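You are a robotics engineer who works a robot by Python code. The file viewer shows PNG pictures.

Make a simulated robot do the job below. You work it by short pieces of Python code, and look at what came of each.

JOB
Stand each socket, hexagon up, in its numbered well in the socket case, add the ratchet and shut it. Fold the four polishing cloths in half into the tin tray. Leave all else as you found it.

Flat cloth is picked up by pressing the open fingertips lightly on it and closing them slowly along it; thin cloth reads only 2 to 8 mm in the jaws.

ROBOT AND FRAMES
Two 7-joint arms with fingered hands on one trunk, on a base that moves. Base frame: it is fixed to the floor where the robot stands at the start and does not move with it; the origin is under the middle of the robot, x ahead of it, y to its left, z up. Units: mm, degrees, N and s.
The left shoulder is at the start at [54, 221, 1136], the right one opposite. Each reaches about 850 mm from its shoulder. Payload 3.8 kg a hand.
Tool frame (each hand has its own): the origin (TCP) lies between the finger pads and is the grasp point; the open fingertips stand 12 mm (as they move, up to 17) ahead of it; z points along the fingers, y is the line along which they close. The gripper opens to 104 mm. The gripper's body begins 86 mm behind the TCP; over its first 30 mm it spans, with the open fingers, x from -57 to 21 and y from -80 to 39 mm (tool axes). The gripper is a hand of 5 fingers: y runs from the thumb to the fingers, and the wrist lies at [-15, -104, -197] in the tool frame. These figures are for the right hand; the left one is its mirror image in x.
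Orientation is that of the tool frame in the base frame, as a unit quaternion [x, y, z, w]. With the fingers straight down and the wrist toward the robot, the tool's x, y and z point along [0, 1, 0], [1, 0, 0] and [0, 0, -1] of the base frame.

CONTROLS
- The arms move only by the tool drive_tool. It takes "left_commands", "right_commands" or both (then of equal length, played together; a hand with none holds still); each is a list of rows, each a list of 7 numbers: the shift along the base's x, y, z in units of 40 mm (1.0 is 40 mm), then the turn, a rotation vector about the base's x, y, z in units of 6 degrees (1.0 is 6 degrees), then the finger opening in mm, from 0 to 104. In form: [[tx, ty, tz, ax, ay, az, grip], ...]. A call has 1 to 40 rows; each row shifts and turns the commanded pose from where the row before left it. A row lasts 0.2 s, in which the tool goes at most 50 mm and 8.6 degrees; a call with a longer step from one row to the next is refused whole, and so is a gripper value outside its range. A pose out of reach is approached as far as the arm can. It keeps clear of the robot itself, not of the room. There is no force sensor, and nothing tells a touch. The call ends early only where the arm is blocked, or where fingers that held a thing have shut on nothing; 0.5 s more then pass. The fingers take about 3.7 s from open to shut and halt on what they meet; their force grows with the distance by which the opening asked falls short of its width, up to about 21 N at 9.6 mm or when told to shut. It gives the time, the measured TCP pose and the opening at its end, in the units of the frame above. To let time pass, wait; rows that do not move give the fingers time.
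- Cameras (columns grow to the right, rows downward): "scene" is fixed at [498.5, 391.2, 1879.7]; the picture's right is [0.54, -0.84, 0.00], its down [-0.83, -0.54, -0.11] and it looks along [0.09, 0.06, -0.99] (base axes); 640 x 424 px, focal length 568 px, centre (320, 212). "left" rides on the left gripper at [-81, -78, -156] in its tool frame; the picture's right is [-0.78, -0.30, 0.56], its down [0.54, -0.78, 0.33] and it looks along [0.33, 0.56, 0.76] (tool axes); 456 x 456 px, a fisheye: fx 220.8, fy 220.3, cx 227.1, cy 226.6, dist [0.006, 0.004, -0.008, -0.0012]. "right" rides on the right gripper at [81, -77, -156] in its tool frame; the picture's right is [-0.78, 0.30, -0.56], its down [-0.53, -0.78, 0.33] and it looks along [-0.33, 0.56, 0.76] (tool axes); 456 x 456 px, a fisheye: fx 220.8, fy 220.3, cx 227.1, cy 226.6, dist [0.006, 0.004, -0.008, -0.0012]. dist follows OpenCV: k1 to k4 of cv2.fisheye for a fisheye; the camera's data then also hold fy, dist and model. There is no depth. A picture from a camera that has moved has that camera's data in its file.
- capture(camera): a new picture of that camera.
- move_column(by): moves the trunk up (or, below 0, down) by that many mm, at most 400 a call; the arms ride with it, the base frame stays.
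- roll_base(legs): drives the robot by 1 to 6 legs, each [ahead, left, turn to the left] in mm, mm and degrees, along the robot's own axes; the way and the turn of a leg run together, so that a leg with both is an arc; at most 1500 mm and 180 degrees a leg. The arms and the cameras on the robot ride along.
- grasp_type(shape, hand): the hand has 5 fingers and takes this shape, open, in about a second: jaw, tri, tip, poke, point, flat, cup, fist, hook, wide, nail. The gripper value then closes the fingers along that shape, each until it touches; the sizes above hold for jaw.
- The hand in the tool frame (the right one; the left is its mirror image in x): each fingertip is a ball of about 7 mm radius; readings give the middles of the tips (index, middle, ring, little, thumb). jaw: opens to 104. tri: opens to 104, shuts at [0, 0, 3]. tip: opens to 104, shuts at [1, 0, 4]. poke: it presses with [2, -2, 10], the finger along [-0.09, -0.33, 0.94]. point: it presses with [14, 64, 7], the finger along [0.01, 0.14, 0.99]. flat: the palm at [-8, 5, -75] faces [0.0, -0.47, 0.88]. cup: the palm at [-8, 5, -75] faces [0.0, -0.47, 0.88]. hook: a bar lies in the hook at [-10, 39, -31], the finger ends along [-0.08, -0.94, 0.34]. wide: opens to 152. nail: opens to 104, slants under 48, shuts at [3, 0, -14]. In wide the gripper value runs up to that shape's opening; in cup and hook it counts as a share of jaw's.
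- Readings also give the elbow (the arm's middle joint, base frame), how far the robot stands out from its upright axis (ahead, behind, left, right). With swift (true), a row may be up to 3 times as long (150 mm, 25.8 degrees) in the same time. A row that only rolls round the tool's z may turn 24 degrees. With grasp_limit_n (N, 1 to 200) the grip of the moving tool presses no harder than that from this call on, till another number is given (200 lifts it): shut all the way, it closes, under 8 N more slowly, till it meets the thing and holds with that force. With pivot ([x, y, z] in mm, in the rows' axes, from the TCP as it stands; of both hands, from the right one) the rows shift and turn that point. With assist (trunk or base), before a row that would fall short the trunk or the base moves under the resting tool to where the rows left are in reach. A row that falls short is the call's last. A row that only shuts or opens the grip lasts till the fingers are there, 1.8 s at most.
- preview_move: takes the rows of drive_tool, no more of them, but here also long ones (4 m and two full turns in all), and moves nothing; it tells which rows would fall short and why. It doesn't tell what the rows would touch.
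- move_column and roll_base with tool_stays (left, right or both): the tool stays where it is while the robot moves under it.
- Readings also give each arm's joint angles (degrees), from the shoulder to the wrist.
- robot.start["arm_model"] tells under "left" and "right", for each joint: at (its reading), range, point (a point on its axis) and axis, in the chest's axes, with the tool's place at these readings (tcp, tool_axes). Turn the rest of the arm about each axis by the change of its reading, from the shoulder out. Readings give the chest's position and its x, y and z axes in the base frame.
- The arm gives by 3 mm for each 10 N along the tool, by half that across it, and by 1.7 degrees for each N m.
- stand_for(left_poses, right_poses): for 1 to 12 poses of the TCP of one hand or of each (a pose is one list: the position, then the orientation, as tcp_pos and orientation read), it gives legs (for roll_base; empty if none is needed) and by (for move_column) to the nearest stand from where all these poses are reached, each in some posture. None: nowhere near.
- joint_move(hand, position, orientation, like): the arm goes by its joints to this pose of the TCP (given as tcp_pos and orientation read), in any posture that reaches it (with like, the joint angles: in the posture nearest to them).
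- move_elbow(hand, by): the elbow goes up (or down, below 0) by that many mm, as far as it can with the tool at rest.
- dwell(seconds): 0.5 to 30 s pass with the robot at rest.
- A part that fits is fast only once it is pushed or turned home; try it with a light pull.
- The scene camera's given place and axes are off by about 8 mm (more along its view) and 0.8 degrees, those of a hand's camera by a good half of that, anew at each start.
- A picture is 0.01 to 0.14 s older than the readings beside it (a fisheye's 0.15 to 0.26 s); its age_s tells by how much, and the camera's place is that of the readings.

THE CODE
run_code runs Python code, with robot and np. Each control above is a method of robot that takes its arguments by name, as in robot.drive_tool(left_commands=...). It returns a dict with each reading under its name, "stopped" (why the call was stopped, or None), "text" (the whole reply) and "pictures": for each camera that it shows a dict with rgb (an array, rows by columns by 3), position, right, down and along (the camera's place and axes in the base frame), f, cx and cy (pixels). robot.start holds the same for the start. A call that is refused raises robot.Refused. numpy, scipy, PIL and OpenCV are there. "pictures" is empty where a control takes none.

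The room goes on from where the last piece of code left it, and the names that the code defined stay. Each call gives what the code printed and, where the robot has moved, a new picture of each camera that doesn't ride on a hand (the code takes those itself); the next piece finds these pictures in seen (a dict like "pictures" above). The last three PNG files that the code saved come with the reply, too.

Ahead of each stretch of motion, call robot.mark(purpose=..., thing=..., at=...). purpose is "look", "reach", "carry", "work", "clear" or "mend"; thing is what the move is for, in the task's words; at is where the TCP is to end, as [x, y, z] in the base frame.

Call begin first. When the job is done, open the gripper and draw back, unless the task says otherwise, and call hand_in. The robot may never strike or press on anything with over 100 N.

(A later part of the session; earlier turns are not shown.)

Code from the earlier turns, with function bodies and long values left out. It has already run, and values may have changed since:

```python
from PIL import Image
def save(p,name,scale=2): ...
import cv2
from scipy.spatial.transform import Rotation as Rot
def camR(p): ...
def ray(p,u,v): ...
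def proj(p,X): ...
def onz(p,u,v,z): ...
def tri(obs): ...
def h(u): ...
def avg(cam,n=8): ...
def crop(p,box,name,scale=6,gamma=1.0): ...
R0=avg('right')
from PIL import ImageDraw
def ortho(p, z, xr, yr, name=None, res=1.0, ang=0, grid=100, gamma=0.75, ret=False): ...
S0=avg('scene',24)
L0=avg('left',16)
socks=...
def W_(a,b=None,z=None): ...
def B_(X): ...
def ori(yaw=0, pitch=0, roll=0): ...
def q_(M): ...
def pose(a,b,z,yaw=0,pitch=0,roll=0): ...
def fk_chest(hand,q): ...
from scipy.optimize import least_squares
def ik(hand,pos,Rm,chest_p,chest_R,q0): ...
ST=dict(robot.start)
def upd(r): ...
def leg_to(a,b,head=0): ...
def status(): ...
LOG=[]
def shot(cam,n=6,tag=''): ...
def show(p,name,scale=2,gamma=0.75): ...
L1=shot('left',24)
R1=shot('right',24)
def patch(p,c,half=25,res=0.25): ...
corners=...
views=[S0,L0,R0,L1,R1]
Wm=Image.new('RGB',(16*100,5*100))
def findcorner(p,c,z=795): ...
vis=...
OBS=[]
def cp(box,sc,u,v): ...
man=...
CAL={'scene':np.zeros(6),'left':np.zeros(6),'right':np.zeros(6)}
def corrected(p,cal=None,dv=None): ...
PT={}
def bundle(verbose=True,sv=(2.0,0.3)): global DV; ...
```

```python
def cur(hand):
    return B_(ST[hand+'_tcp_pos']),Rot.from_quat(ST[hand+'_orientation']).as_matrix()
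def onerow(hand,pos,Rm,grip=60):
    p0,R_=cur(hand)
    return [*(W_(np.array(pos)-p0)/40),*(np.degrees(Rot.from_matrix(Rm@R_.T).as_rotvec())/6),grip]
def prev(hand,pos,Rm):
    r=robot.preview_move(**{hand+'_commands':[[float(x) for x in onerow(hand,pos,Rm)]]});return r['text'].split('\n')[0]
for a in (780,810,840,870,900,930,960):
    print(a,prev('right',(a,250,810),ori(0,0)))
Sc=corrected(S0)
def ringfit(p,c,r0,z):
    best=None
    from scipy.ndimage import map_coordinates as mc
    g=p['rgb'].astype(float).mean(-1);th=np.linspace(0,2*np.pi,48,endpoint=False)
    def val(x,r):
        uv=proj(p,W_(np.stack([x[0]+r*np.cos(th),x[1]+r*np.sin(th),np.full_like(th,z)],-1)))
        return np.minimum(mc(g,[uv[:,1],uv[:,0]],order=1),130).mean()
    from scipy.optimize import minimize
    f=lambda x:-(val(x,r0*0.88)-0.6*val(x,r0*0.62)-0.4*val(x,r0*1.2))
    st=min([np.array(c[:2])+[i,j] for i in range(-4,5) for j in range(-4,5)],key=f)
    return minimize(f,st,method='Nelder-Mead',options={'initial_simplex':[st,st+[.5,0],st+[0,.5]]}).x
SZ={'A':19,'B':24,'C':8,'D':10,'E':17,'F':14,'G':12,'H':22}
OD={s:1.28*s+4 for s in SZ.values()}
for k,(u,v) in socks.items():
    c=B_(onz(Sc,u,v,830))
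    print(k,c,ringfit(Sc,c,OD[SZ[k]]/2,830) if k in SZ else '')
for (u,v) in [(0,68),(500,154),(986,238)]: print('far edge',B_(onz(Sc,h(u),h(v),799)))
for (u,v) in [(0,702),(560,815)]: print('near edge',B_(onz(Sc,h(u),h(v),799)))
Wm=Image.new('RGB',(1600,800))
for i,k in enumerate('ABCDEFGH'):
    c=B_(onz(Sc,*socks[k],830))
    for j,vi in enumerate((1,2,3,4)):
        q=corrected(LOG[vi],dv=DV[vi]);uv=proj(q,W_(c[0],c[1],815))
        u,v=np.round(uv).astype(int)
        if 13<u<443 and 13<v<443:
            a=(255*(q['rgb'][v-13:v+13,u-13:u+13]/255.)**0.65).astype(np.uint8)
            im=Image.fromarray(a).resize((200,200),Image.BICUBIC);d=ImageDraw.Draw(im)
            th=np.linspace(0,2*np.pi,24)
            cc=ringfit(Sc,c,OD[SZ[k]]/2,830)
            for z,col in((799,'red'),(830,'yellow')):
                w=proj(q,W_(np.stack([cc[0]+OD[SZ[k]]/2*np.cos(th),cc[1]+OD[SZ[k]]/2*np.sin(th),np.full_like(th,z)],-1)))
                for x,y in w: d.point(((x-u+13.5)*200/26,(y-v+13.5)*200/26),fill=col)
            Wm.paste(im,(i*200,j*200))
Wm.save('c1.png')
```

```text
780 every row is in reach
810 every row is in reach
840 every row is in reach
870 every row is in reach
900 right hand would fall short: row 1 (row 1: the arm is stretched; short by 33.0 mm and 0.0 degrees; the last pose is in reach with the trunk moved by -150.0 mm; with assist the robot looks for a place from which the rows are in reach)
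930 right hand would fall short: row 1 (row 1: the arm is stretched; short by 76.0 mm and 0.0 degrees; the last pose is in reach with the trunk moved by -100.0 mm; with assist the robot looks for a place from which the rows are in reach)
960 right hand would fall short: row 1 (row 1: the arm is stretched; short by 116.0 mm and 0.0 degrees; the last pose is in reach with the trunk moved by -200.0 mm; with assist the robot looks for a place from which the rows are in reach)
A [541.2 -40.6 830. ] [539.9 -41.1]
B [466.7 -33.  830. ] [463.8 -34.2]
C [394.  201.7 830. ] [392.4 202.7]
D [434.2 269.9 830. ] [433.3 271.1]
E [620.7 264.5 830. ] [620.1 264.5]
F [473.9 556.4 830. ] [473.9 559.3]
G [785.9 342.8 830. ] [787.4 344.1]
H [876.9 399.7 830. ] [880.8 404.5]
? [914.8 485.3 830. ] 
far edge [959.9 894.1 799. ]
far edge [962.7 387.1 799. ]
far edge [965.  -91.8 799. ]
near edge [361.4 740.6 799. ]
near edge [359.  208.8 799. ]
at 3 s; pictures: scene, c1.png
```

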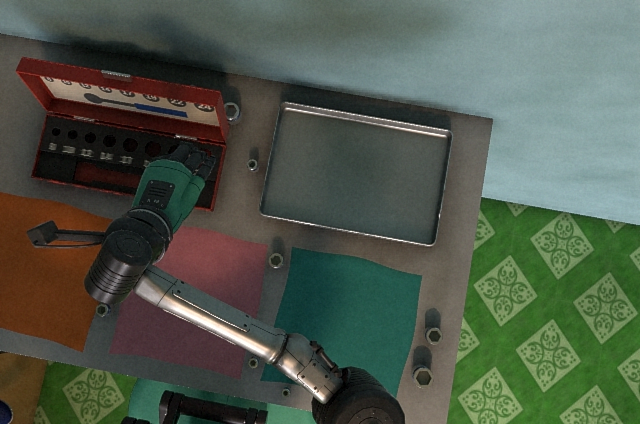

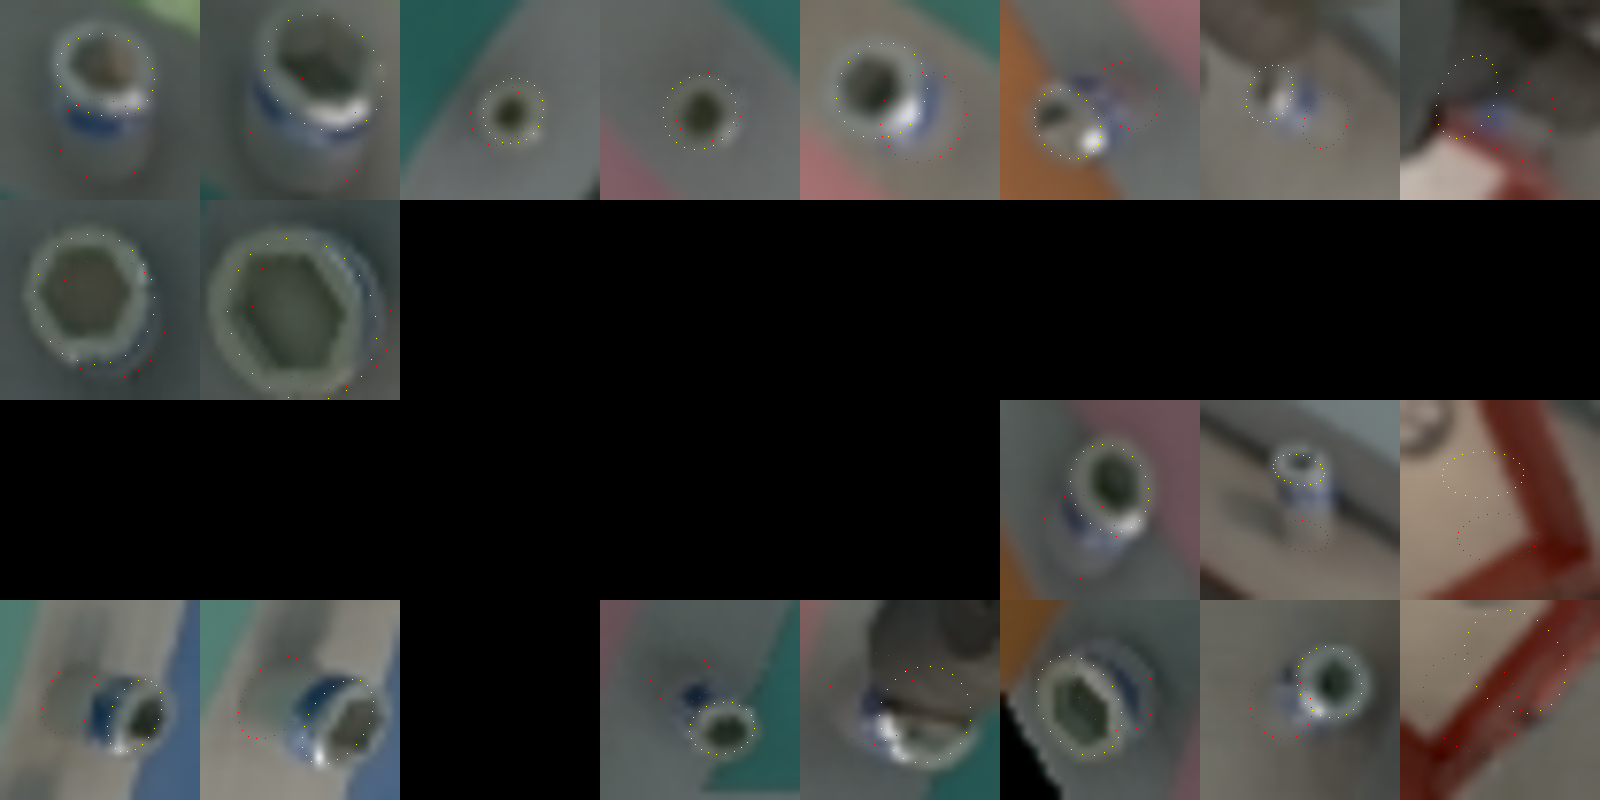

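```python
robot.mark(purpose='reach',thing='lid of the socket case',at=[float(x) for x in W_(868,700,930)])
r=upd(robot.grasp_type(shape='tri',hand='left'))
r=upd(robot.grasp_type(shape='tri',hand='right'))
print(ST['left_fingertips'],ST['right_fingertips'])
r=upd(robot.move_column(by=-70));status();print(ST['trunk travel left (down, up)'],ST['stands out'])
L2=shot('left',10);R2=shot('right',10)
show(L2,'c1.png');show(R2,'c2.png')
```

```text
[[-8.6, 58.3, 2.7], [9.2, 59.4, 4.0], [25.5, -7.0, -54.9], [36.0, -8.3, -62.3], [-0.2, -59.9, 2.1]] [[8.6, 57.7, 3.9], [-9.5, 58.4, 3.7], [-24.4, -6.6, -52.7], [-36.5, -9.0, -56.8], [0.2, -59.4, 2.7]]
t 6.4 base [115.8 379.8] 0.0 chest [ 155.9  378.3 1066.9] bow 14.4
left [ 486.7  839.3 1010.9] yaw/pitch/roll [-0.3  0.5  0.1] grip 102.0 tri q [  11.7   59.1   56.4  123.    76.  -111.8    6.6] elb [206.9 862.6 928. ]
right [ 683.4  395.6 1000.7] yaw/pitch/roll [-0.3  0.1 -0.2] grip 102.0 tri q [ 115.2   20.5  -79.3   94.  -114.5   92.7 -109.4] elb [ 472.2   81.6 1116. ]
[-145.0, 311.0] [640.0, 360.0, 550.0, 360.0]
at 6 s; pictures: scene, c1.png, c2.png
```

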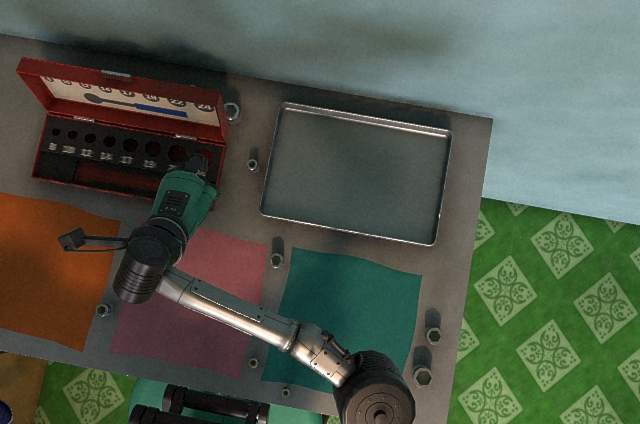

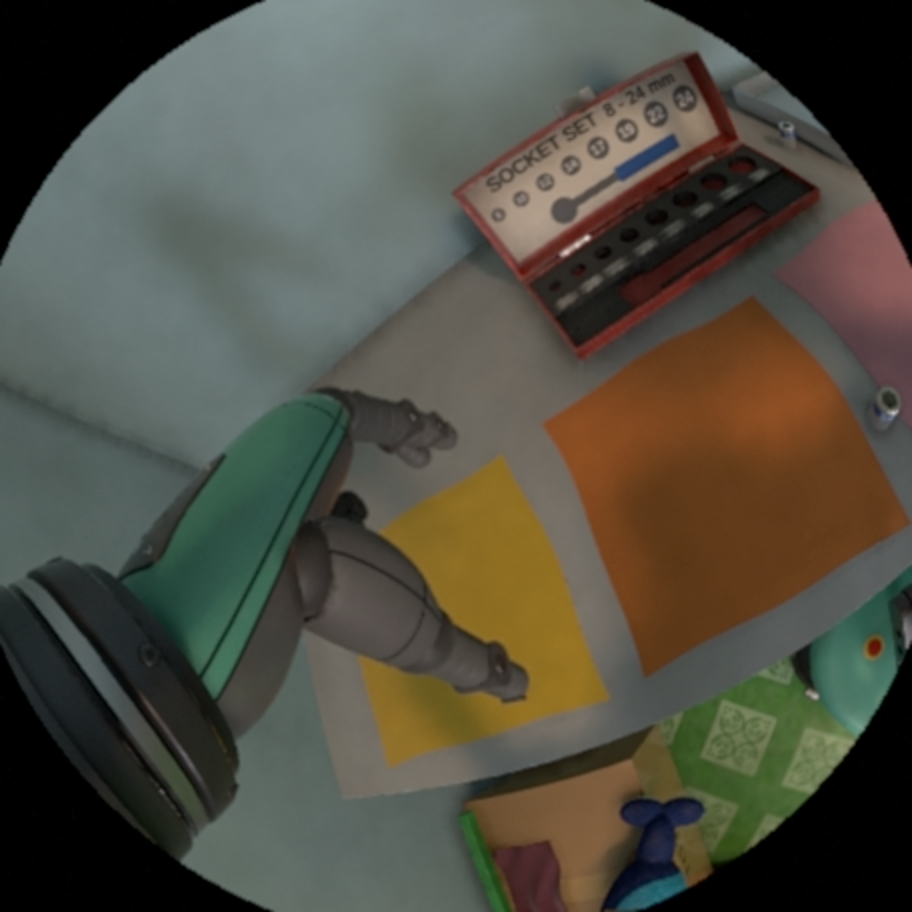

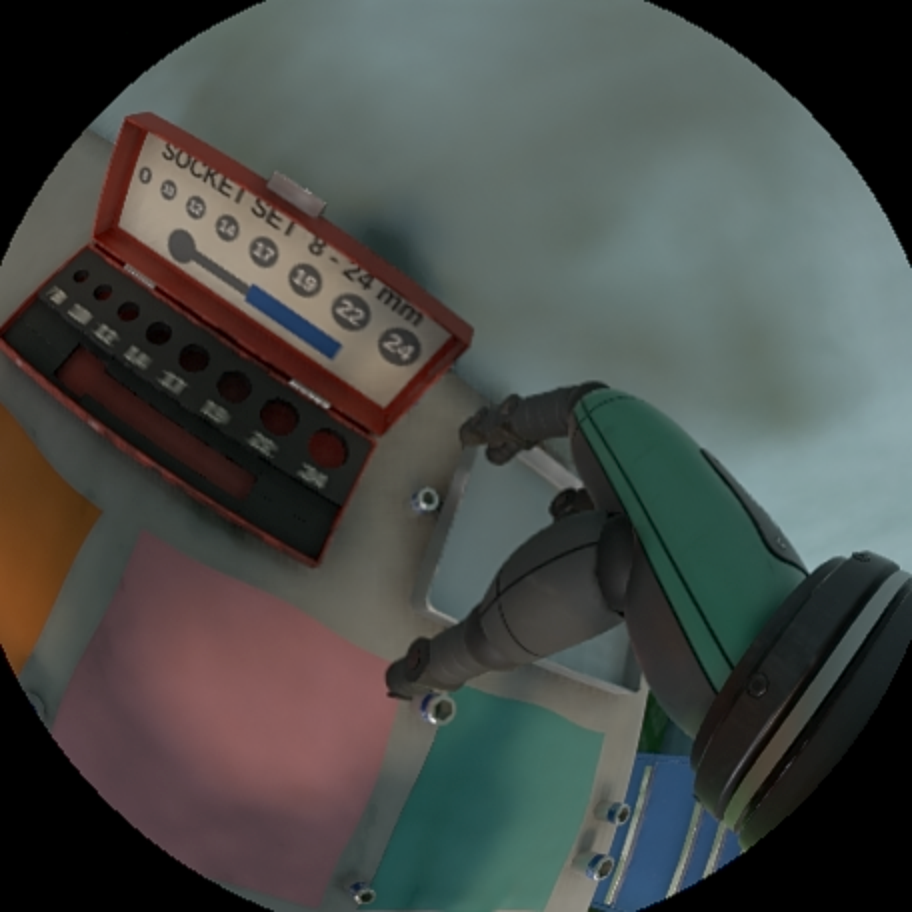

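```python
from scipy.spatial.transform import Slerp
from scipy.interpolate import PchipInterpolator
GRIP={'left':104,'right':104}
def mark(purpose,thing,at): robot.mark(purpose=purpose,thing=thing,at=[float(x) for x in W_(at)])
def samples(hand,wps,v=38,w=7,n=None,ease=True,vend=None):
    """wps: list of (pos, R or None, grip or None); smooth path through them; returns [(pos,R,grip)]"""
    p0,R_=cur(hand);Ps=[p0];Rs=[R_];Gs=[GRIP[hand]]
    for wp in wps:
        Ps.append(np.array(wp[0],float));Rs.append(Rs[-1] if wp[1] is None else wp[1]);Gs.append(Gs[-1] if wp[2] is None else wp[2])
    seg=[]
    for i in range(len(wps)):
        vv=wps[i][3] if len(wps[i])>3 else v
        seg.append(max(np.linalg.norm(Ps[i+1]-Ps[i])/vv,np.degrees(Rot.from_matrix(Rs[i+1]@Rs[i].T).magnitude())/w,abs(Gs[i+1]-Gs[i])/8.,0.3))
    T=np.r_[0,np.cumsum(seg)]
    fp=PchipInterpolator(T,np.array(Ps));sl=Slerp(T,Rot.from_matrix(Rs))
    N=n or int(np.ceil(T[-1]+(1.5 if ease else 0)))
    while True:
        wt=np.ones(N)
        if ease and N>=4: wt[0]=.45;wt[1]=.85;wt[-1]=.35;wt[-2]=.75
        ts=np.minimum(np.cumsum(wt)/wt.sum()*T[-1],T[-1])
        pp=fp(ts);rr=sl(ts).as_matrix()
        mx=np.linalg.norm(np.diff(np.vstack([p0,pp]),axis=0),axis=1).max()
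        ma=max(np.degrees(Rot.from_matrix(b@a.T).magnitude()) for a,b in zip([R_]+list(rr[:-1]),rr))
        if mx<48 and ma<8.3: break
        N+=1
    gi=np.minimum(np.searchsorted(T,ts-1e-9),len(Gs)-1)
    return [(pp[i],rr[i],Gs[max(gi[i],1)]) for i in range(N)]
def torows(hand,sm):
    p,R_=cur(hand);rows=[]
    for pp,rr,g in sm:
        rows.append([float(x) for x in (*(W_(pp-p)/40),*(np.degrees(Rot.from_matrix(rr@R_.T).as_rotvec())/6),g)]);p,R_=pp,rr
    return rows
def play(left=None,right=None,dry=False,**kw):
    rows={}
    if left is not None: rows['left']=torows('left',left)
    if right is not None: rows['right']=torows('right',right)
    N=max(len(v) for v in rows.values())
    for k,v in rows.items():
        while len(v)<N: v.append([0,0,0,0,0,0,v[-1][6]])
    if dry:
        t=robot.preview_move(**{k+'_commands':v[:40] for k,v in rows.items()})['text'];print(N,'rows:',[l for l in t.split('\n') if 'fingertips' not in l]);return 'short' not in t
    for i in range(0,N,40):
        r=upd(robot.drive_tool(**{k+'_commands':v[i:i+40] for k,v in rows.items()},**kw))
        for k,v in rows.items(): GRIP[k]=v[i:i+40][-1][6]
        odd=[l for l in r['text'].split('\n') if not any(l.startswith(x) for x in('time','left_','right_','trunk tr','robot x','stands','chest'))]
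        if odd: print(odd)
        if r.get('stopped'): break
    return r
def go(hand,wps,dry=False,check=True,kw={},**k):
    sm=samples(hand,wps,**k)
    if dry: return play(**{hand:sm},dry=True)
    if check and not play(**{hand:sm},dry=True): raise Exception('would fall short')
    return play(**{hand:sm},**kw)
HINGE=np.array([817.,817.])
def lidpt(th,u,n):
    t=np.radians(th);return HINGE+u*np.array([-np.cos(t),np.sin(t)])+n*np.array([np.sin(t),np.cos(t)])
def cage(th,pitch,yaw,g,b,u=118,n=38):
    Rm=ori(yaw,pitch);a,z=lidpt(th,u,n)
    return np.array([a,b,z])-B_(Rm@np.array([0,g/2+7,3.])),Rm
p1,Rm=cage(106,10,12,56,436,n=47);p0,_=cage(106,10,12,56,436,u=178,n=47)
print(p0,p1)
mark('reach','lid of the socket case',p1)
go('right',[((800,415,992),ori(8,7),56),(p0,Rm,56)]);status()
R3=shot('right',8);show(R3,'c1.png')
L3=shot('left',8);crop(L3,(200,0,456,200),'c2.png',5,0.7)
```

```text
[877.  428.7 972. ] [860.5 428.7 914.4]
10 rows: ['every row is in reach']
["right joints allow a turn about the tool's z of: [30.0, -10.0]"]
t 9.4 base [115.7 379.7] 0.0 chest [ 156.9  378.7 1066.8] bow 14.5
left [ 487.8  839.6 1009.1] yaw/pitch/roll [-0.3  0.3  0.1] grip 102.0 tri q [  11.5   59.1   56.4  123.    76.  -111.7    6.5] elb [206.9 862.6 928. ]
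right [878.4 430.1 970.7] yaw/pitch/roll [12.1  9.6 -0.3] grip 56.0 tri q [ 110.5   -2.8  -80.9   37.5 -117.    59.5 -147.3] elb [ 483.4  200.2 1092. ]
at 9 s; pictures: scene, c1.png, c2.png
```

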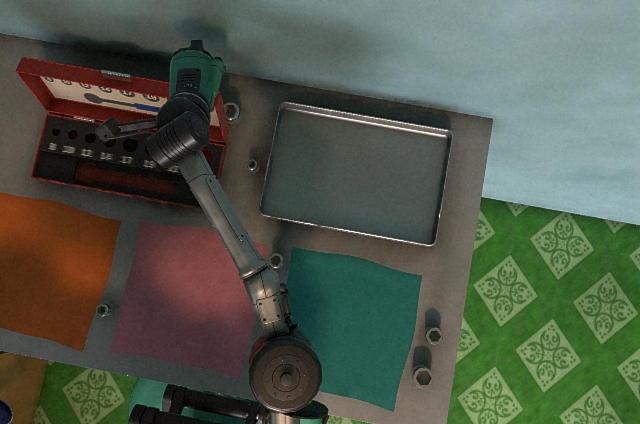

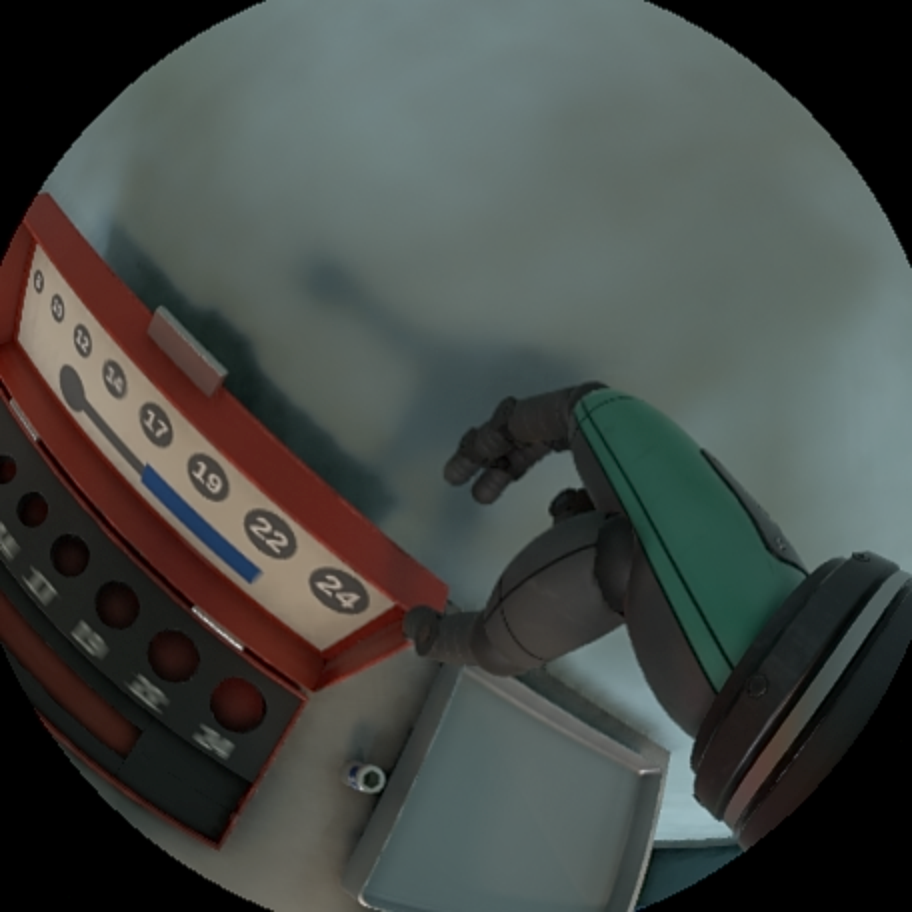

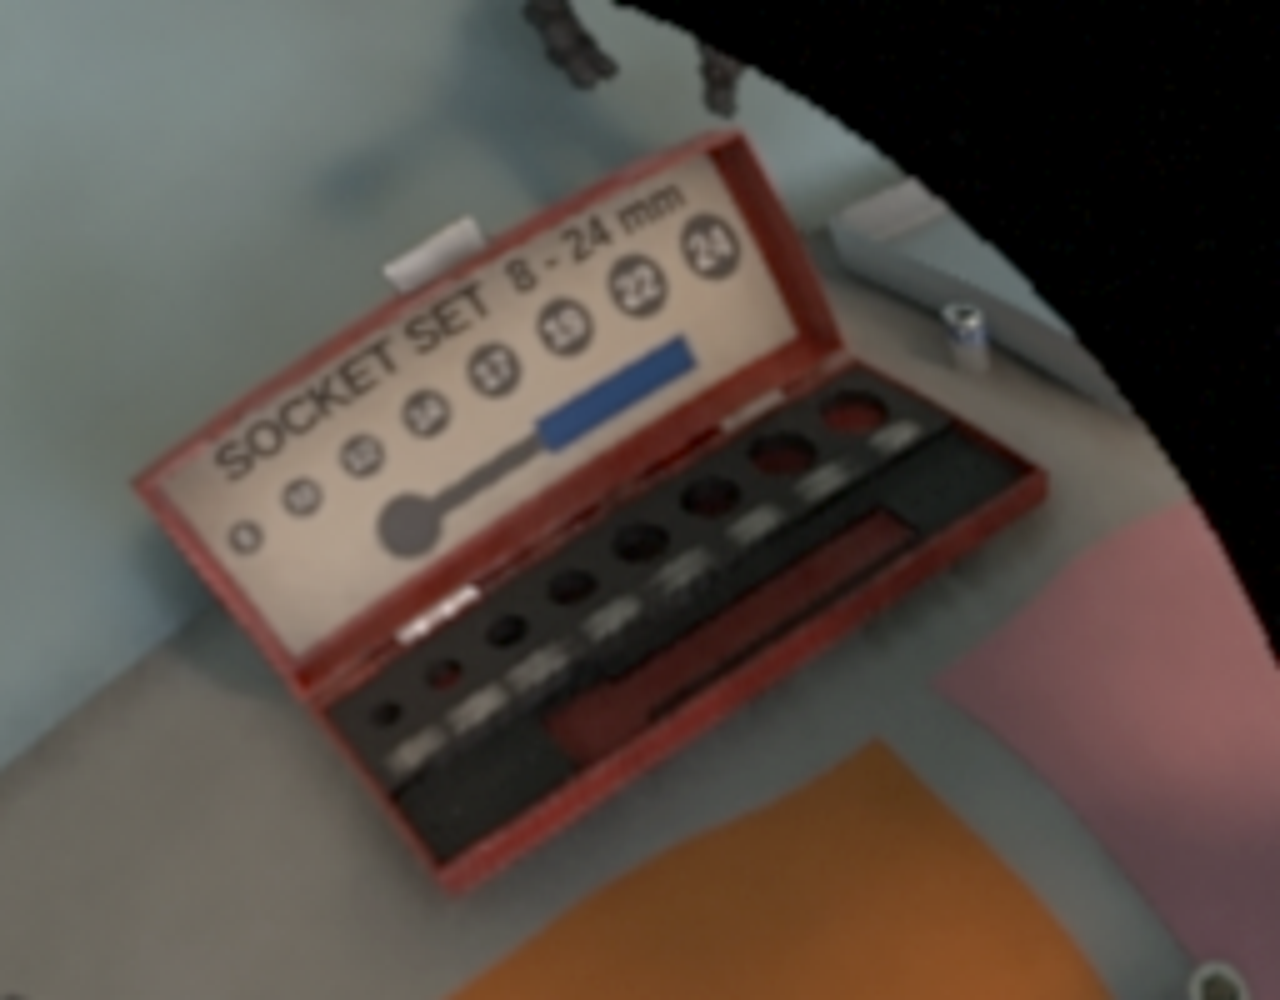

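```python
from scipy.ndimage import map_coordinates as mc, gaussian_filter as gf
WS=[8,10,12,14,17,19,22,24]
WR={s:OD[s]/2+1.0 for s in WS}
def sample(img,p,X):
    uv=proj(p,W_(X));return mc(img,[uv[...,1],uv[...,0]],order=1,mode='nearest')
def circfit(p,c,r0,img,sign=1,span=2.5,mask=None,fixr=False,iters=3,search=4,n=48,minc=0):
    """fit a horizontal circle to an edge: img rises (sign=1) going outward. returns centre, r, rms, count"""
    c=np.array(c,float);th=np.linspace(0,2*np.pi,n,endpoint=False);D=np.stack([np.cos(th),np.sin(th),0*th],-1)
    ok=np.ones(n,bool) if mask is None else mask(th)
    if search:
        g=np.arange(-search,search+.1,.5);off=np.array([[i,j,0] for i in g for j in g])
        sc=sign*(sample(img,p,c+off[:,None]+D[ok]*(r0+1))-sample(img,p,c+off[:,None]+D[ok]*(r0-1)))
        c=c+off[np.clip(sc,-25,25).mean(1).argmax()]
    r=r0
    for it in range(iters):
        t=np.arange(-span,span+.01,.1)
        pr=sample(img,p,c+D[:,None,:]*(r+t)[None,:,None])*sign
        g=np.maximum(gf(np.gradient(pr,axis=1),(0,2.)),0)
        g=np.maximum(g-0.4*g.max(1,keepdims=True),0)
        e=(g*t).sum(1)/np.maximum(g.sum(1),1e-9)
        con=pr[:,-5:].mean(1)-pr[:,:5].mean(1);k=ok&(con>minc)&(g.sum(1)>0)
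        if k.sum()<8: return None
        Pp=c[:2]+D[k,:2]*(r+e[k])[:,None]
        f=(lambda x:np.linalg.norm(Pp-x[:2],axis=1)-r0) if fixr else (lambda x:np.linalg.norm(Pp-x[:2],axis=1)-x[2])
        rs=least_squares(f,[c[0],c[1],r],loss='soft_l1',f_scale=.3)
        c[:2]=rs.x[:2];r=r0 if fixr else rs.x[2]
    return c,r,float(np.sqrt(np.median(rs.fun**2))),int(k.sum())
def wellimg(p):
    a=p['rgb'].astype(float);return 40*np.log((a[...,1]+a[...,2])/2+6)
def addview(p,wells,verbose=True,dv=None):
    q=corrected(p,dv=dv)
    for s in wells:
        o=circfit(q,PT[f'w{s}'],WR[s],wellimg(q),minc=2)
        if verbose: print(p['id'],s,o[0] if o else None,np.round(o[1:],2) if o else '')
        if o:
            OBS[:]=[x for x in OBS if not(x[0]==p['id'] and x[1]==f'w{s}')]
            OBS.append((p['id'],f'w{s}',*proj(q,W_(o[0])),0.2))
def addcorners(p,ks,dv=None):
    q=corrected(p,dv=dv)
    for k in ks.split():
        c=corners[k];cc=findcorner(q,(*(PT[k][:2] if k in PT else c[:2]),c[2],c[3]),800)
        if cc is not None and (k not in PT or np.linalg.norm(cc-PT[k][:2])<8):
            OBS[:]=[x for x in OBS if not(x[0]==p['id'] and x[1]==k)]
            OBS.append((p['id'],k,*proj(q,W_(cc[0],cc[1],800)),0.3))
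        else: print('no',k,cc)
R3=shot('right',24)
addview(S0,WS);addview(R1,WS);addview(R2,WS);addview(R3,WS[3:]);addview(L2,WS[2:]);addview(L1,WS[2:])
addcorners(R2,'g_fr g_nr p_nr p_fl o_fr');addcorners(L2,'p_fl o_fr o_nl o_fl y_fr y_nr y_nl')
crop(R3,(0,90,240,330),'c1.png',6,0.6);crop(R3,(0,220,240,440),'c2.png',6,0.5)
```

```text
0 8 [784.  728.3 815.5] [ 7.6  0.3 48. ]
0 10 [784.5 695.8 815.5] [ 8.8  0.2 48. ]
0 12 [784.3 660.7 815.5] [10.   0.4 48. ]
0 14 [784.9 623.3 815.6] [11.6  0.2 48. ]
0 17 [784.7 582.4 815.5] [13.5  0.2 48. ]
0 19 [784.8 538.1 815.5] [14.7  0.4 48. ]
0 22 [785.  491.  815.5] [16.7  0.3 48. ]
0 24 [785.1 440.4 815.5] [17.9  0.2 48. ]
4 8 [783.5 727.  815.5] [ 7.6  0.2 48. ]
4 10 [783.6 695.  815.5] [ 9.1  0.2 48. ]
4 12 [783.6 659.7 815.5] [10.3  0.3 48. ]
4 14 [784.1 622.5 815.6] [11.6  0.4 48. ]
4 17 [783.7 581.6 815.5] [13.6  0.3 48. ]
4 19 [783.7 537.4 815.5] [15.   0.4 48. ]
4 22 [784.1 489.8 815.5] [17.1  0.4 48. ]
4 24 [784.1 439.3 815.5] [18.1  0.4 48. ]
7 8 [783.7 728.9 815.5] [ 7.6  0.2 48. ]
7 10 [783.7 696.1 815.5] [ 9.   0.2 48. ]
7 12 [783.7 660.7 815.5] [10.3  0.2 48. ]
7 14 [783.7 622.5 815.6] [11.8  0.1 48. ]
7 17 [783.7 581.2 815.5] [13.8  0.2 48. ]
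7 19 [783.4 536.3 815.5] [15.3  0.4 48. ]
7 22 [783.4 488.8 815.5] [17.2  0.4 48. ]
7 24 [784.1 437.7 815.5] [18.4  0.4 48. ]
10 14 [780.5 617.6 815.6] [11.8  0.1 48. ]
10 17 [780.9 577.  815.5] [13.7  0.1 48. ]
10 19 [781.5 533.1 815.5] [14.9  0.2 48. ]
10 22 [781.7 486.3 815.5] [16.6  0.2 48. ]
10 24 [782.5 435.9 815.5] [18.1  0.2 48. ]
6 12 [785.4 659.6 815.5] [10.   0.3 48. ]
6 14 [784.5 621.5 815.6] [11.3  0.2 48. ]
6 17 [784.2 580.2 815.5] [13.4  0.2 48. ]
6 19 [784.  535.9 815.5] [14.9  0.3 48. ]
6 22 [783.1 488.5 815.5] [16.9  0.3 48. ]
6 24 [783.1 437.7 815.5] [18.4  0.3 47. ]
3 12 [783.4 659.6 815.5] [ 9.8  0.2 48. ]
3 14 [783.3 621.5 815.6] [11.1  0.2 48. ]
3 17 [782.5 580.7 815.5] [13.4  0.2 48. ]
3 19 [783.6 535.8 815.5] [15.   0.2 45. ]
3 22 [781.7 489.4 815.5] [17.1  0.3 48. ]
3 24 [781.1 439.6 815.5] [18.5  0.3 45. ]
no g_nr None
no p_nr None
at 9 s; pictures: c1.png, c2.png
```

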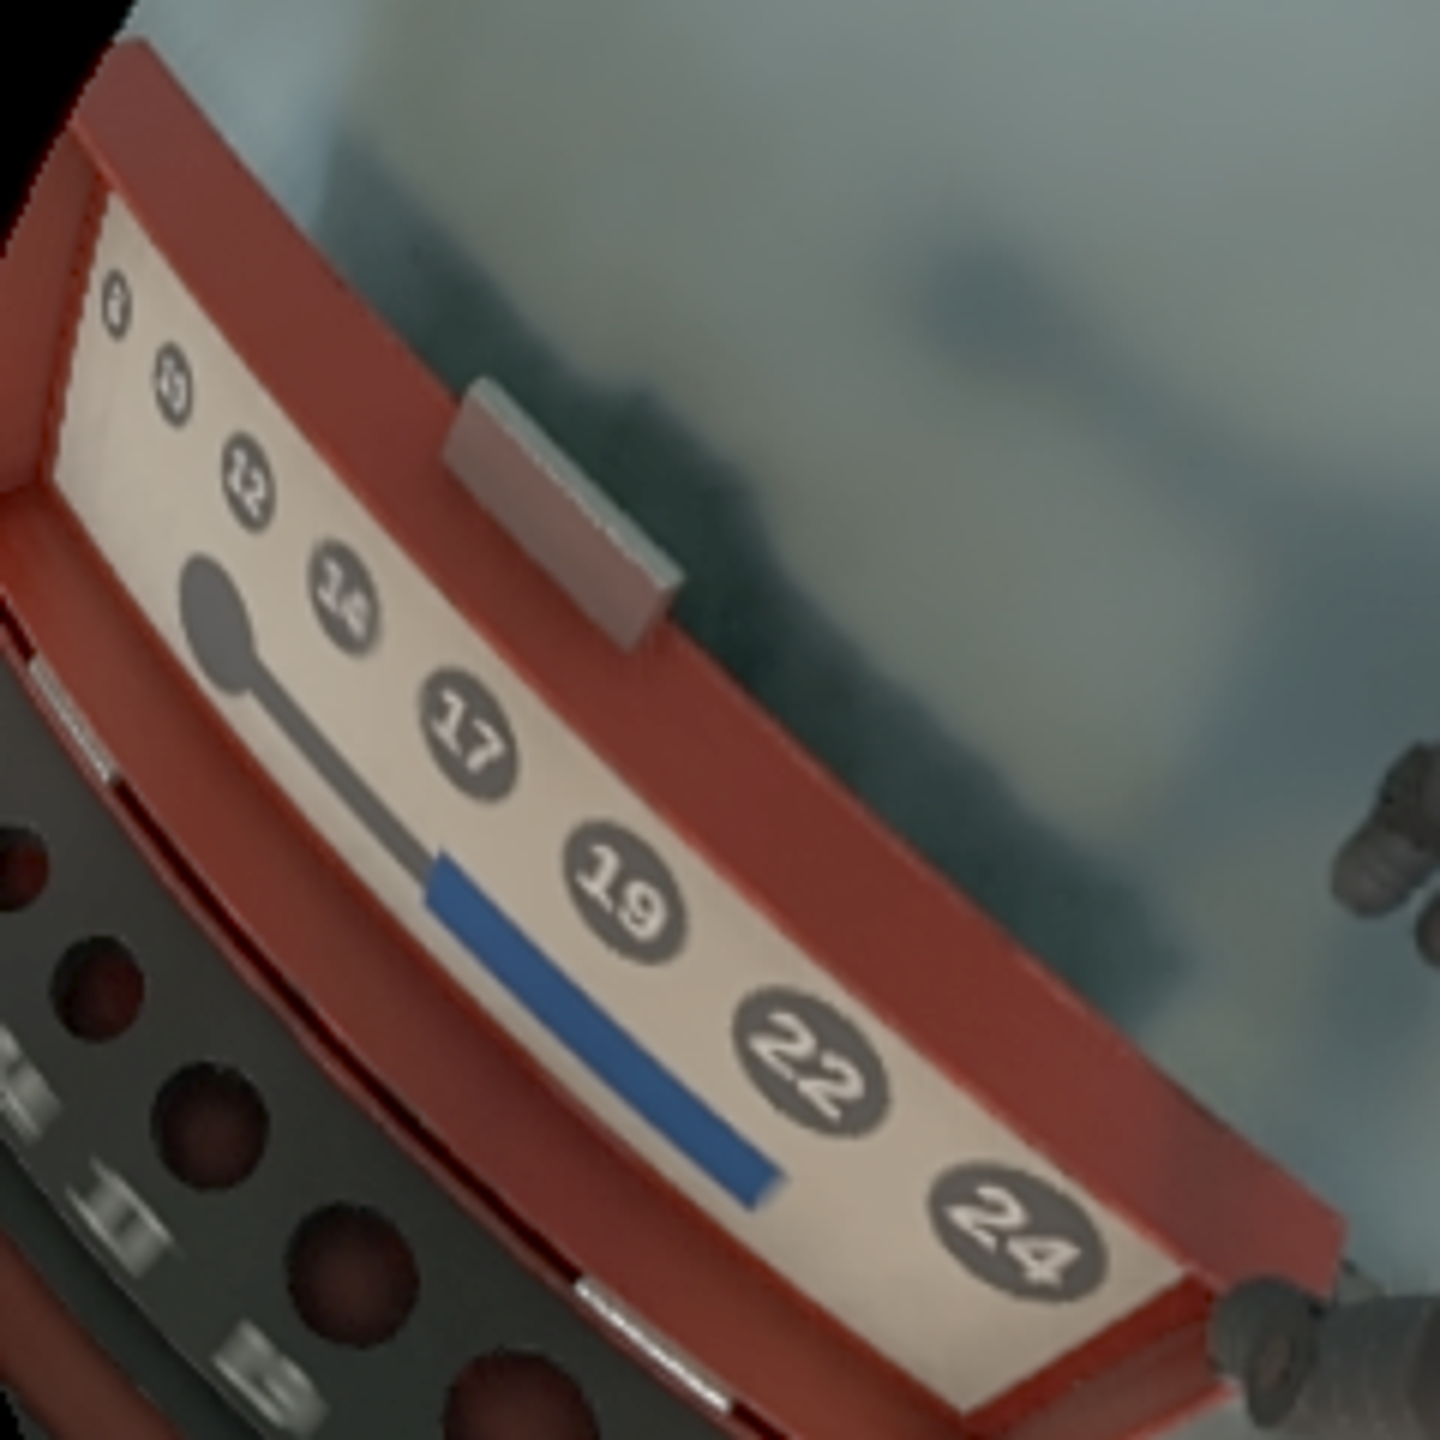

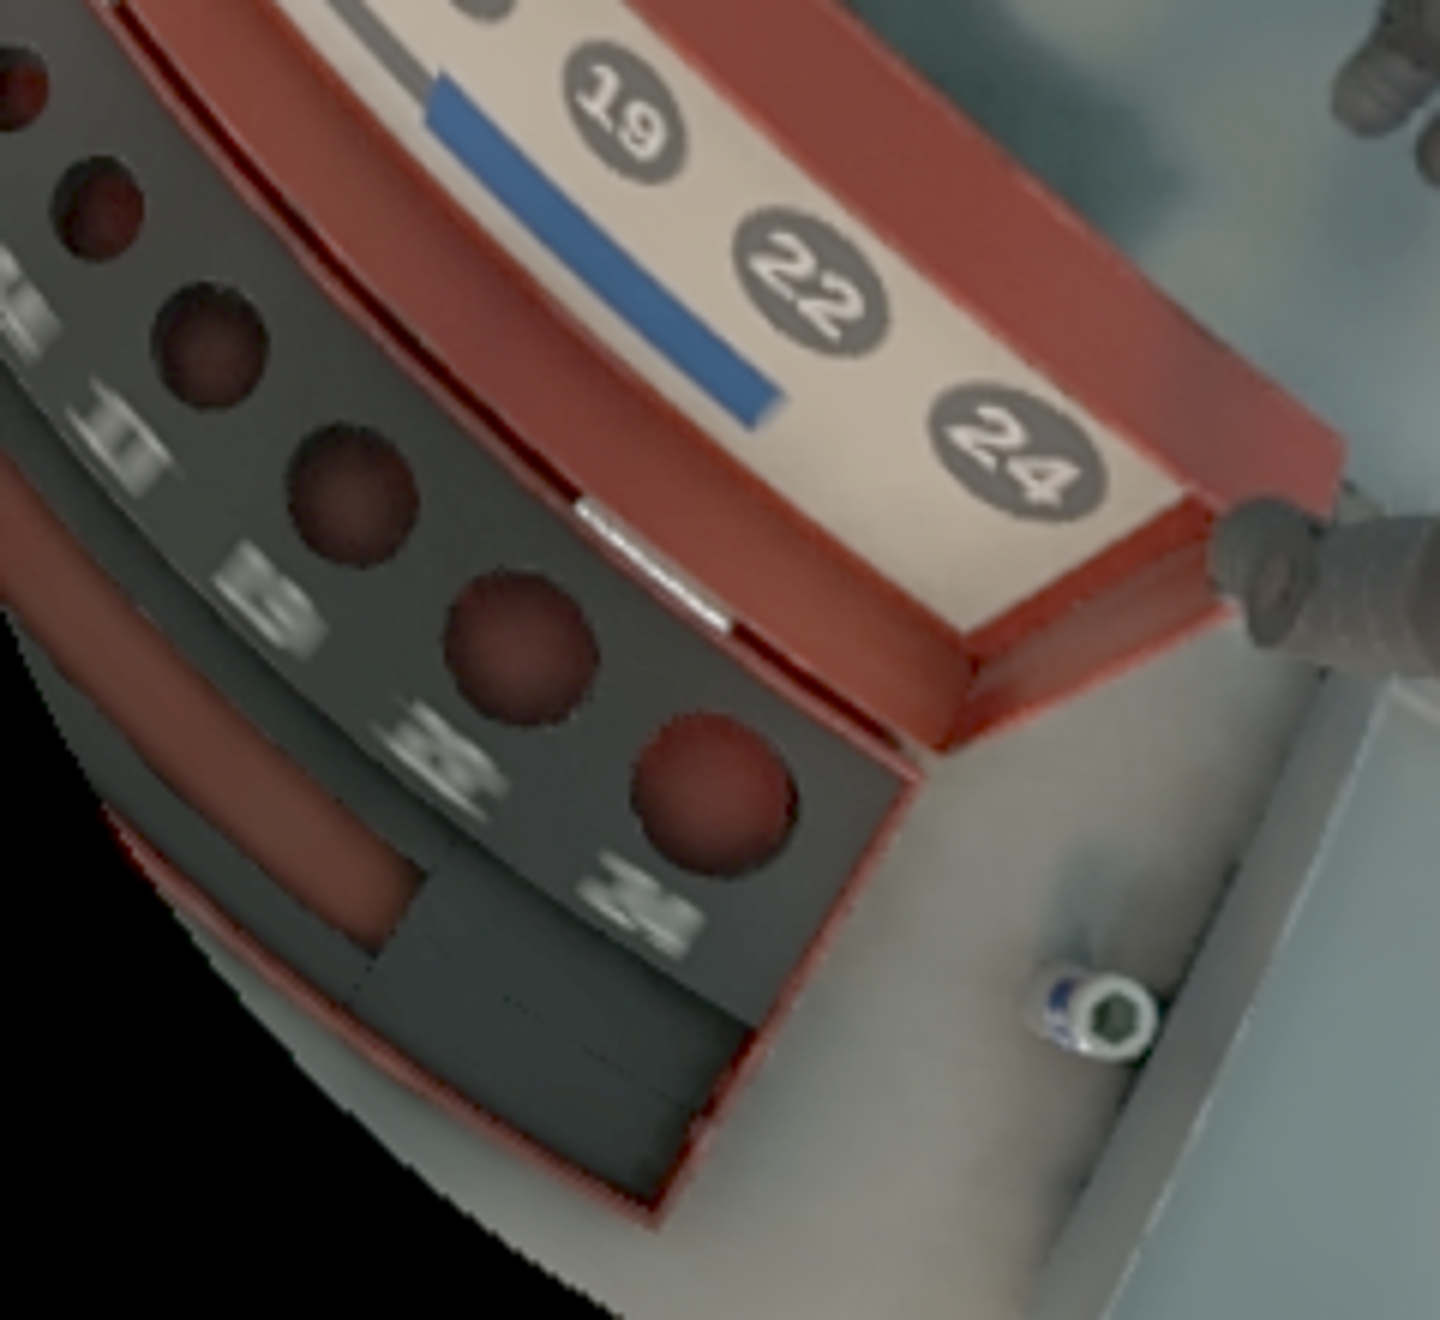

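```python
def chestR(ax): 
    U,S_,Vt=np.linalg.svd(np.array(ax).T);return U@Vt
for p in LOG:
    if p['id']<3: p['chest']=(np.array(robot.start['chest position']),chestR(robot.start['chest axes']))
    elif p['id']<6: p['chest']=(np.array([-26.1,400.3,1142.1]),chestR([[0.9138,0.3763,-0.153],[-0.3809,0.9246,-0.001],[0.1411,0.0592,0.9882]]))
    else: p['chest']=(np.array(ST['chest position']),chestR(ST['chest axes']))
_shot=shot
def shot(cam,n=6,tag=''):
    p=_shot(cam,n,tag);p['chest']=(np.array(ST['chest position']),chestR(ST['chest axes']));return p
def jac(hand,q,chest):
    t,Rr,pts,axs=fk_chest(hand,q);cR=chest[1]
    J=np.zeros((6,7))
    for i in range(7):
        J[:3,i]=cR@np.cross(axs[i],t-pts[i])*np.pi/180;J[3:,i]=cR@axs[i]
    return J
def pj(p):
    if 'J' not in p: p['J']=jac(p['cam'],p['q'],p['chest'])
    return p['J']
JO={'left':np.zeros(7),'right':np.zeros(7)}
for k,(u,v) in {'n8':(117,304),'n10':(173,385),'n12':(247,482),'n14':(343,598),'n17':(469,734),'n19':(625,892),'n22':(810,1061),'n24':(1017,1232),'d_head':(217,623),'bl_l':(433,877),'bl_r':(769,1194),'l_or':(1347,1218),'l_ol':(143,35)}.items():
    OBS.append((R3['id'],k,*cp((0,90),6,u,v),0.3 if k[0]=='n' else .6))
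for k,(u,v) in {'c_fr':(657,1228),'c_br':(923,775),'s_tfr':(428,877),'s_tnr':(381,953)}.items():
    OBS.append((R3['id'],k,*cp((0,220),6,u,v),.5))
for k,(u,v) in {'c_br':(1047,940),'s_tfr':(738,1040),'s_tnr':(708,1100)}.items():
    OBS.append((4,k,*cp((0,75),6,u,v),.8))
OBS.append((0,'c_br',*cp((0,40),5,1134,530),.6))
from scipy.sparse import lil_matrix
def bundle(verbose=True,sv=(0.8,0.12),pts=True):
    global DV,DR
    flat=lambda k:k[:2] in('g_','p_','o_','y_')
    names=sorted({o[1] for o in OBS if sum(1 for x in OBS if x[1]==o[1])>1 or flat(o[1])})
    ob=[o for o in OBS if o[1] in names]
    vids=sorted({o[0] for o in ob if LOG[o[0]]['cam']!='scene'})
    X0=[]
    for k in names:
        if k in PT: X0.append(PT[k]);continue
        oo=[(corrected(LOG[o[0]]),o[2],o[3]) for o in ob if o[1]==k]
        X0.append(B_(onz(oo[0][0],oo[0][1],oo[0][2],800) if flat(k) else tri(oo)[0]))
    x0=np.r_[CAL['scene'],CAL['left'],CAL['right'],JO['left'],JO['right'],np.zeros(6*len(vids)),np.ravel(X0)]
    byv={}
    for o in ob: byv.setdefault(o[0],[]).append(o)
    idx={i:np.array([names.index(o[1]) for o in v]) for i,v in byv.items()}
    uvs={i:np.array([o[2:5] for o in v]) for i,v in byv.items()}
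    groups=[[j for j,k in enumerate(names) if flat(k)]]+[[j for j,k in enumerate(names) if k.startswith(s)] for s in('w','c_','n','s_')]
    def unpack(x):
        cal={'scene':x[:6],'left':x[6:12],'right':x[12:18]};jo={'left':x[18:25],'right':x[25:32]}
        dr={i:x[32+6*j:38+6*j] for j,i in enumerate(vids)}
        dv={i:dr[i]+pj(LOG[i])@jo[LOG[i]['cam']] for i in vids}
        return cal,jo,dr,dv,x[32+6*len(vids):].reshape(-1,3)
    def f(x):
        cal,jo,dr,dv,X=unpack(x);r=[];XW=W_(X)
        for i in byv:
            q=corrected(LOG[i],cal,dv.get(i))
            r.append(((proj(q,XW[idx[i]])-uvs[i][:,:2])/uvs[i][:,2:]).ravel())
        r.append(cal['scene']/np.array([6,6,10,.6,.6,.6]))
        for c in('left','right'): r.append(cal[c]/np.array([3,3,4,.35,.35,.35]));r.append(jo[c]/0.25)
        for i in vids: r.append(dr[i]/np.array([sv[0]]*3+[sv[1]]*3))
        for g in groups:
            if g: r.append((X[g,2]-X[g,2].mean())/0.15)
        return np.concatenate(r)
    rs=least_squares(f,x0,loss='soft_l1',f_scale=2,max_nfev=25)
    cal,jo,DR,DV,X=unpack(rs.x);CAL.update(cal);JO.update(jo)
    for k,x in zip(names,X): PT[k]=x
    if verbose:
        a2=lambda x:np.array2string(x,precision=2)
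        for c in cal: print(c,a2(cal[c]),a2(jo[c]) if c in jo else '')
        for i in byv:
            e=proj(corrected(LOG[i],cal,DV.get(i)),W_(X[idx[i]]))-uvs[i][:,:2]
            print(i,LOG[i]['cam'],'rms',round(float(np.sqrt((e**2).mean())),2),*([a2(np.r_[B_(DV[i][:3]),B_(DV[i][3:])]),'res',a2(np.r_[B_(DR[i][:3]),B_(DR[i][3:])])] if i in DV else []),[(names[j],np.round(x,1).tolist()) for j,x in zip(idx[i],e) if np.abs(x).max()>1])
        if pts: print({k:np.round(PT[k],1).tolist() for k in names})
bundle()
```

```text
scene [ 2.83  7.55  9.19  0.23 -0.87 -0.5 ] 
left [-0.44 -2.8   2.95 -0.4  -0.09 -0.3 ] [-0.07 -0.21  0.03 -0.29 -0.18 -0.07  0.22]
right [ 0.63 -1.42 -0.35 -0.08  0.15 -0.01] [ 0.17 -0.15  0.04  0.19  0.39  0.02  0.01]
0 scene rms 0.25 []
1 left rms 0.15 [ 0.59  2.42 -0.25 -0.25  0.27  0.64] res [ 0.04  0.24  1.02  0.05 -0.01  0.04] []
2 right rms 0.08 [-1.65  3.17  1.38  0.13  0.1   0.49] res [-0.33 -0.22  0.14 -0.01  0.03  0.05] []
3 left rms 0.31 [-0.9   1.91 -1.13 -0.43  0.13  0.62] res [-0.58 -0.31  0.15 -0.05 -0.02  0.02] [('l_il', [2.0, 0.5])]
4 right rms 0.21 [-3.17  1.55  1.58  0.14  0.09  0.52] res [-0.66 -1.09  0.34  0.03 -0.02  0.08] []
7 right rms 0.08 [-1.72  3.29 -0.5  -0.02  0.13  0.46] res [ 0.97  0.99 -1.29 -0.06 -0.03  0.05] []
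10 right rms 0.15 [-2.21  4.54  2.47  0.34  0.12  0.11] res [-0.18  0.43  0.64  0.06  0.05 -0.29] []
6 left rms 0.11 [ 0.89  1.51 -2.8  -0.47  0.22  0.5 ] res [ 0.94 -0.01 -1.3   0.01  0.03 -0.  ] []
{'bl_l': [851.6, 580.5, 843.0], 'bl_r': [852.9, 482.8, 842.2], 'c_br': [814.9, 405.5, 814.5], 'c_fl': [684.5, 754.6, 814.5], 'c_fr': [688.2, 403.7, 814.5], 'd_head': [852.2, 663.1, 841.6], 'g_fl': [650.5, 245.7, 802.4], 'g_fr': [643.4, -3.0, 802.4], 'g_nl': [399.5, 254.2, 802.4], 'g_nr': [392.4, 6.2, 802.5], 'l_il': [848.3, 754.5, 945.3], 'l_ir': [853.2, 406.1, 942.7], 'l_ol': [876.9, 755.2, 936.9], 'l_or': [881.4, 407.0, 935.3], 'n10': [861.7, 698.1, 883.6], 'n12': [861.9, 663.1, 883.6], 'n14': [862.3, 625.4, 883.6], 'n17': [863.1, 584.9, 883.6], 'n19': [863.6, 540.8, 883.6], 'n22': [864.2, 493.6, 883.6], 'n24': [864.7, 443.0, 883.6], 'n8': [861.5, 730.5, 883.6], 'o_fl': [647.6, 821.2, 802.4], 'o_fr': [637.0, 573.5, 802.5], 'o_nl': [396.7, 834.8, 802.4], 'o_nr': [386.2, 587.4, 802.5], 'p_fl': [643.9, 539.1, 802.4], 'p_fr': [646.2, 290.3, 802.4], 'p_nl': [392.8, 540.2, 802.4], 'p_nr': [394.1, 290.8, 802.5], 's_tfr': [728.5, 480.7, 808.7], 's_tnr': [706.4, 479.6, 808.7], 'tab_l': [870.3, 606.7, 954.0], 'tab_r': [871.3, 557.0, 954.3], 'w10': [780.5, 697.4, 817.3], 'w12': [780.8, 662.4, 817.3], 'w14': [781.1, 624.8, 817.3], 'w17': [781.3, 584.0, 817.3], 'w19': [781.6, 539.9, 817.3], 'w22': [781.9, 492.8, 817.3], 'w24': [782.5, 442.3, 817.3], 'w8': [780.1, 729.7, 817.3], 'y_fr': [642.8, 871.4, 802.4], 'y_nl': [386.3, 1112.9, 802.4], 'y_nr': [392.0, 866.5, 802.4]}
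at 9 s; pictures: none, as the robot has not moved
```

```python
def dvnow(hand):
    return jac(hand,np.array(ST[hand+'_joint angles']),(np.array(ST['chest position']),chestR(ST['chest axes'])))@JO[hand]
def cur(hand):
    d=dvnow(hand)
    return B_(np.array(ST[hand+'_tcp_pos'])+d[:3]),Rot.from_rotvec(np.radians(d[3:])).as_matrix()@Rot.from_quat(ST[hand+'_orientation']).as_matrix()
def view(p):
    if p['cam']=='scene': return corrected(p)
    return corrected(p,dv=DV[p['id']] if p['id'] in DV else pj(p)@JO[p['cam']])
HINGE=np.array([816.,816.5])
p1,Rm=cage(105.5,10,12,56,438,n=46)
pc,_=cage(105.5,10,12,30,438,n=40)
print(cur('right')[0],p1,pc)
go('right',[(p1,Rm,56,20)])
def arcwp(th):
    f=(105.5-th)/(105.5-30);pitch=10+36*f**1.2;d=np.radians(pitch-(90-th))
    p,Rm=cage(th,pitch,12-4*f,30,438,u=116+44*min(0,np.sin(d)),n=38);return (p,Rm,30,14)
mark('work','lid of the socket case',arcwp(32)[0])
go('right',[(pc,Rm,30)]+[arcwp(t) for t in(100,90,80,70,60,50)]);status()
R4=shot('right',8);show(R4,'c1.png')
L4=shot('left',8);crop(L4,(200,0,456,200),'c2.png',5,0.7)
S4=shot('scene',8);crop(S4,(0,20,280,230),'c3.png',5,0.7)
```

```text
[876.4 434.2 972.5] [857.6 430.7 914.8] [864.4 433.4 918.7]
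5 rows: ['every row is in reach']
["right joints allow a turn about the tool's z of: [40.0, -20.0]"]
14 rows: ['every row is in reach']
["right joints allow a turn about the tool's z of: [320.0, -70.0]"]
t 14.0 base [115.7 379.7] 0.0 chest [ 157.1  378.4 1066.3] bow 14.5
left [ 488.   839.5 1008.8] yaw/pitch/roll [-0.3  0.3  0.1] grip 102.0 tri q [  11.6   59.1   56.4  123.    76.  -111.7    6.5] elb [207.  862.3 927.1]
right [755.1 431.4 915.2] yaw/pitch/roll [ 8.7 34.8  0.1] grip 30.0 tri q [ 104.9   22.8  -96.6  102.9 -163.9   70.4  -89.4] elb [ 475.1   70.4 1054.9]
at 14 s; pictures: scene, c1.png, c2.png, c3.png
```

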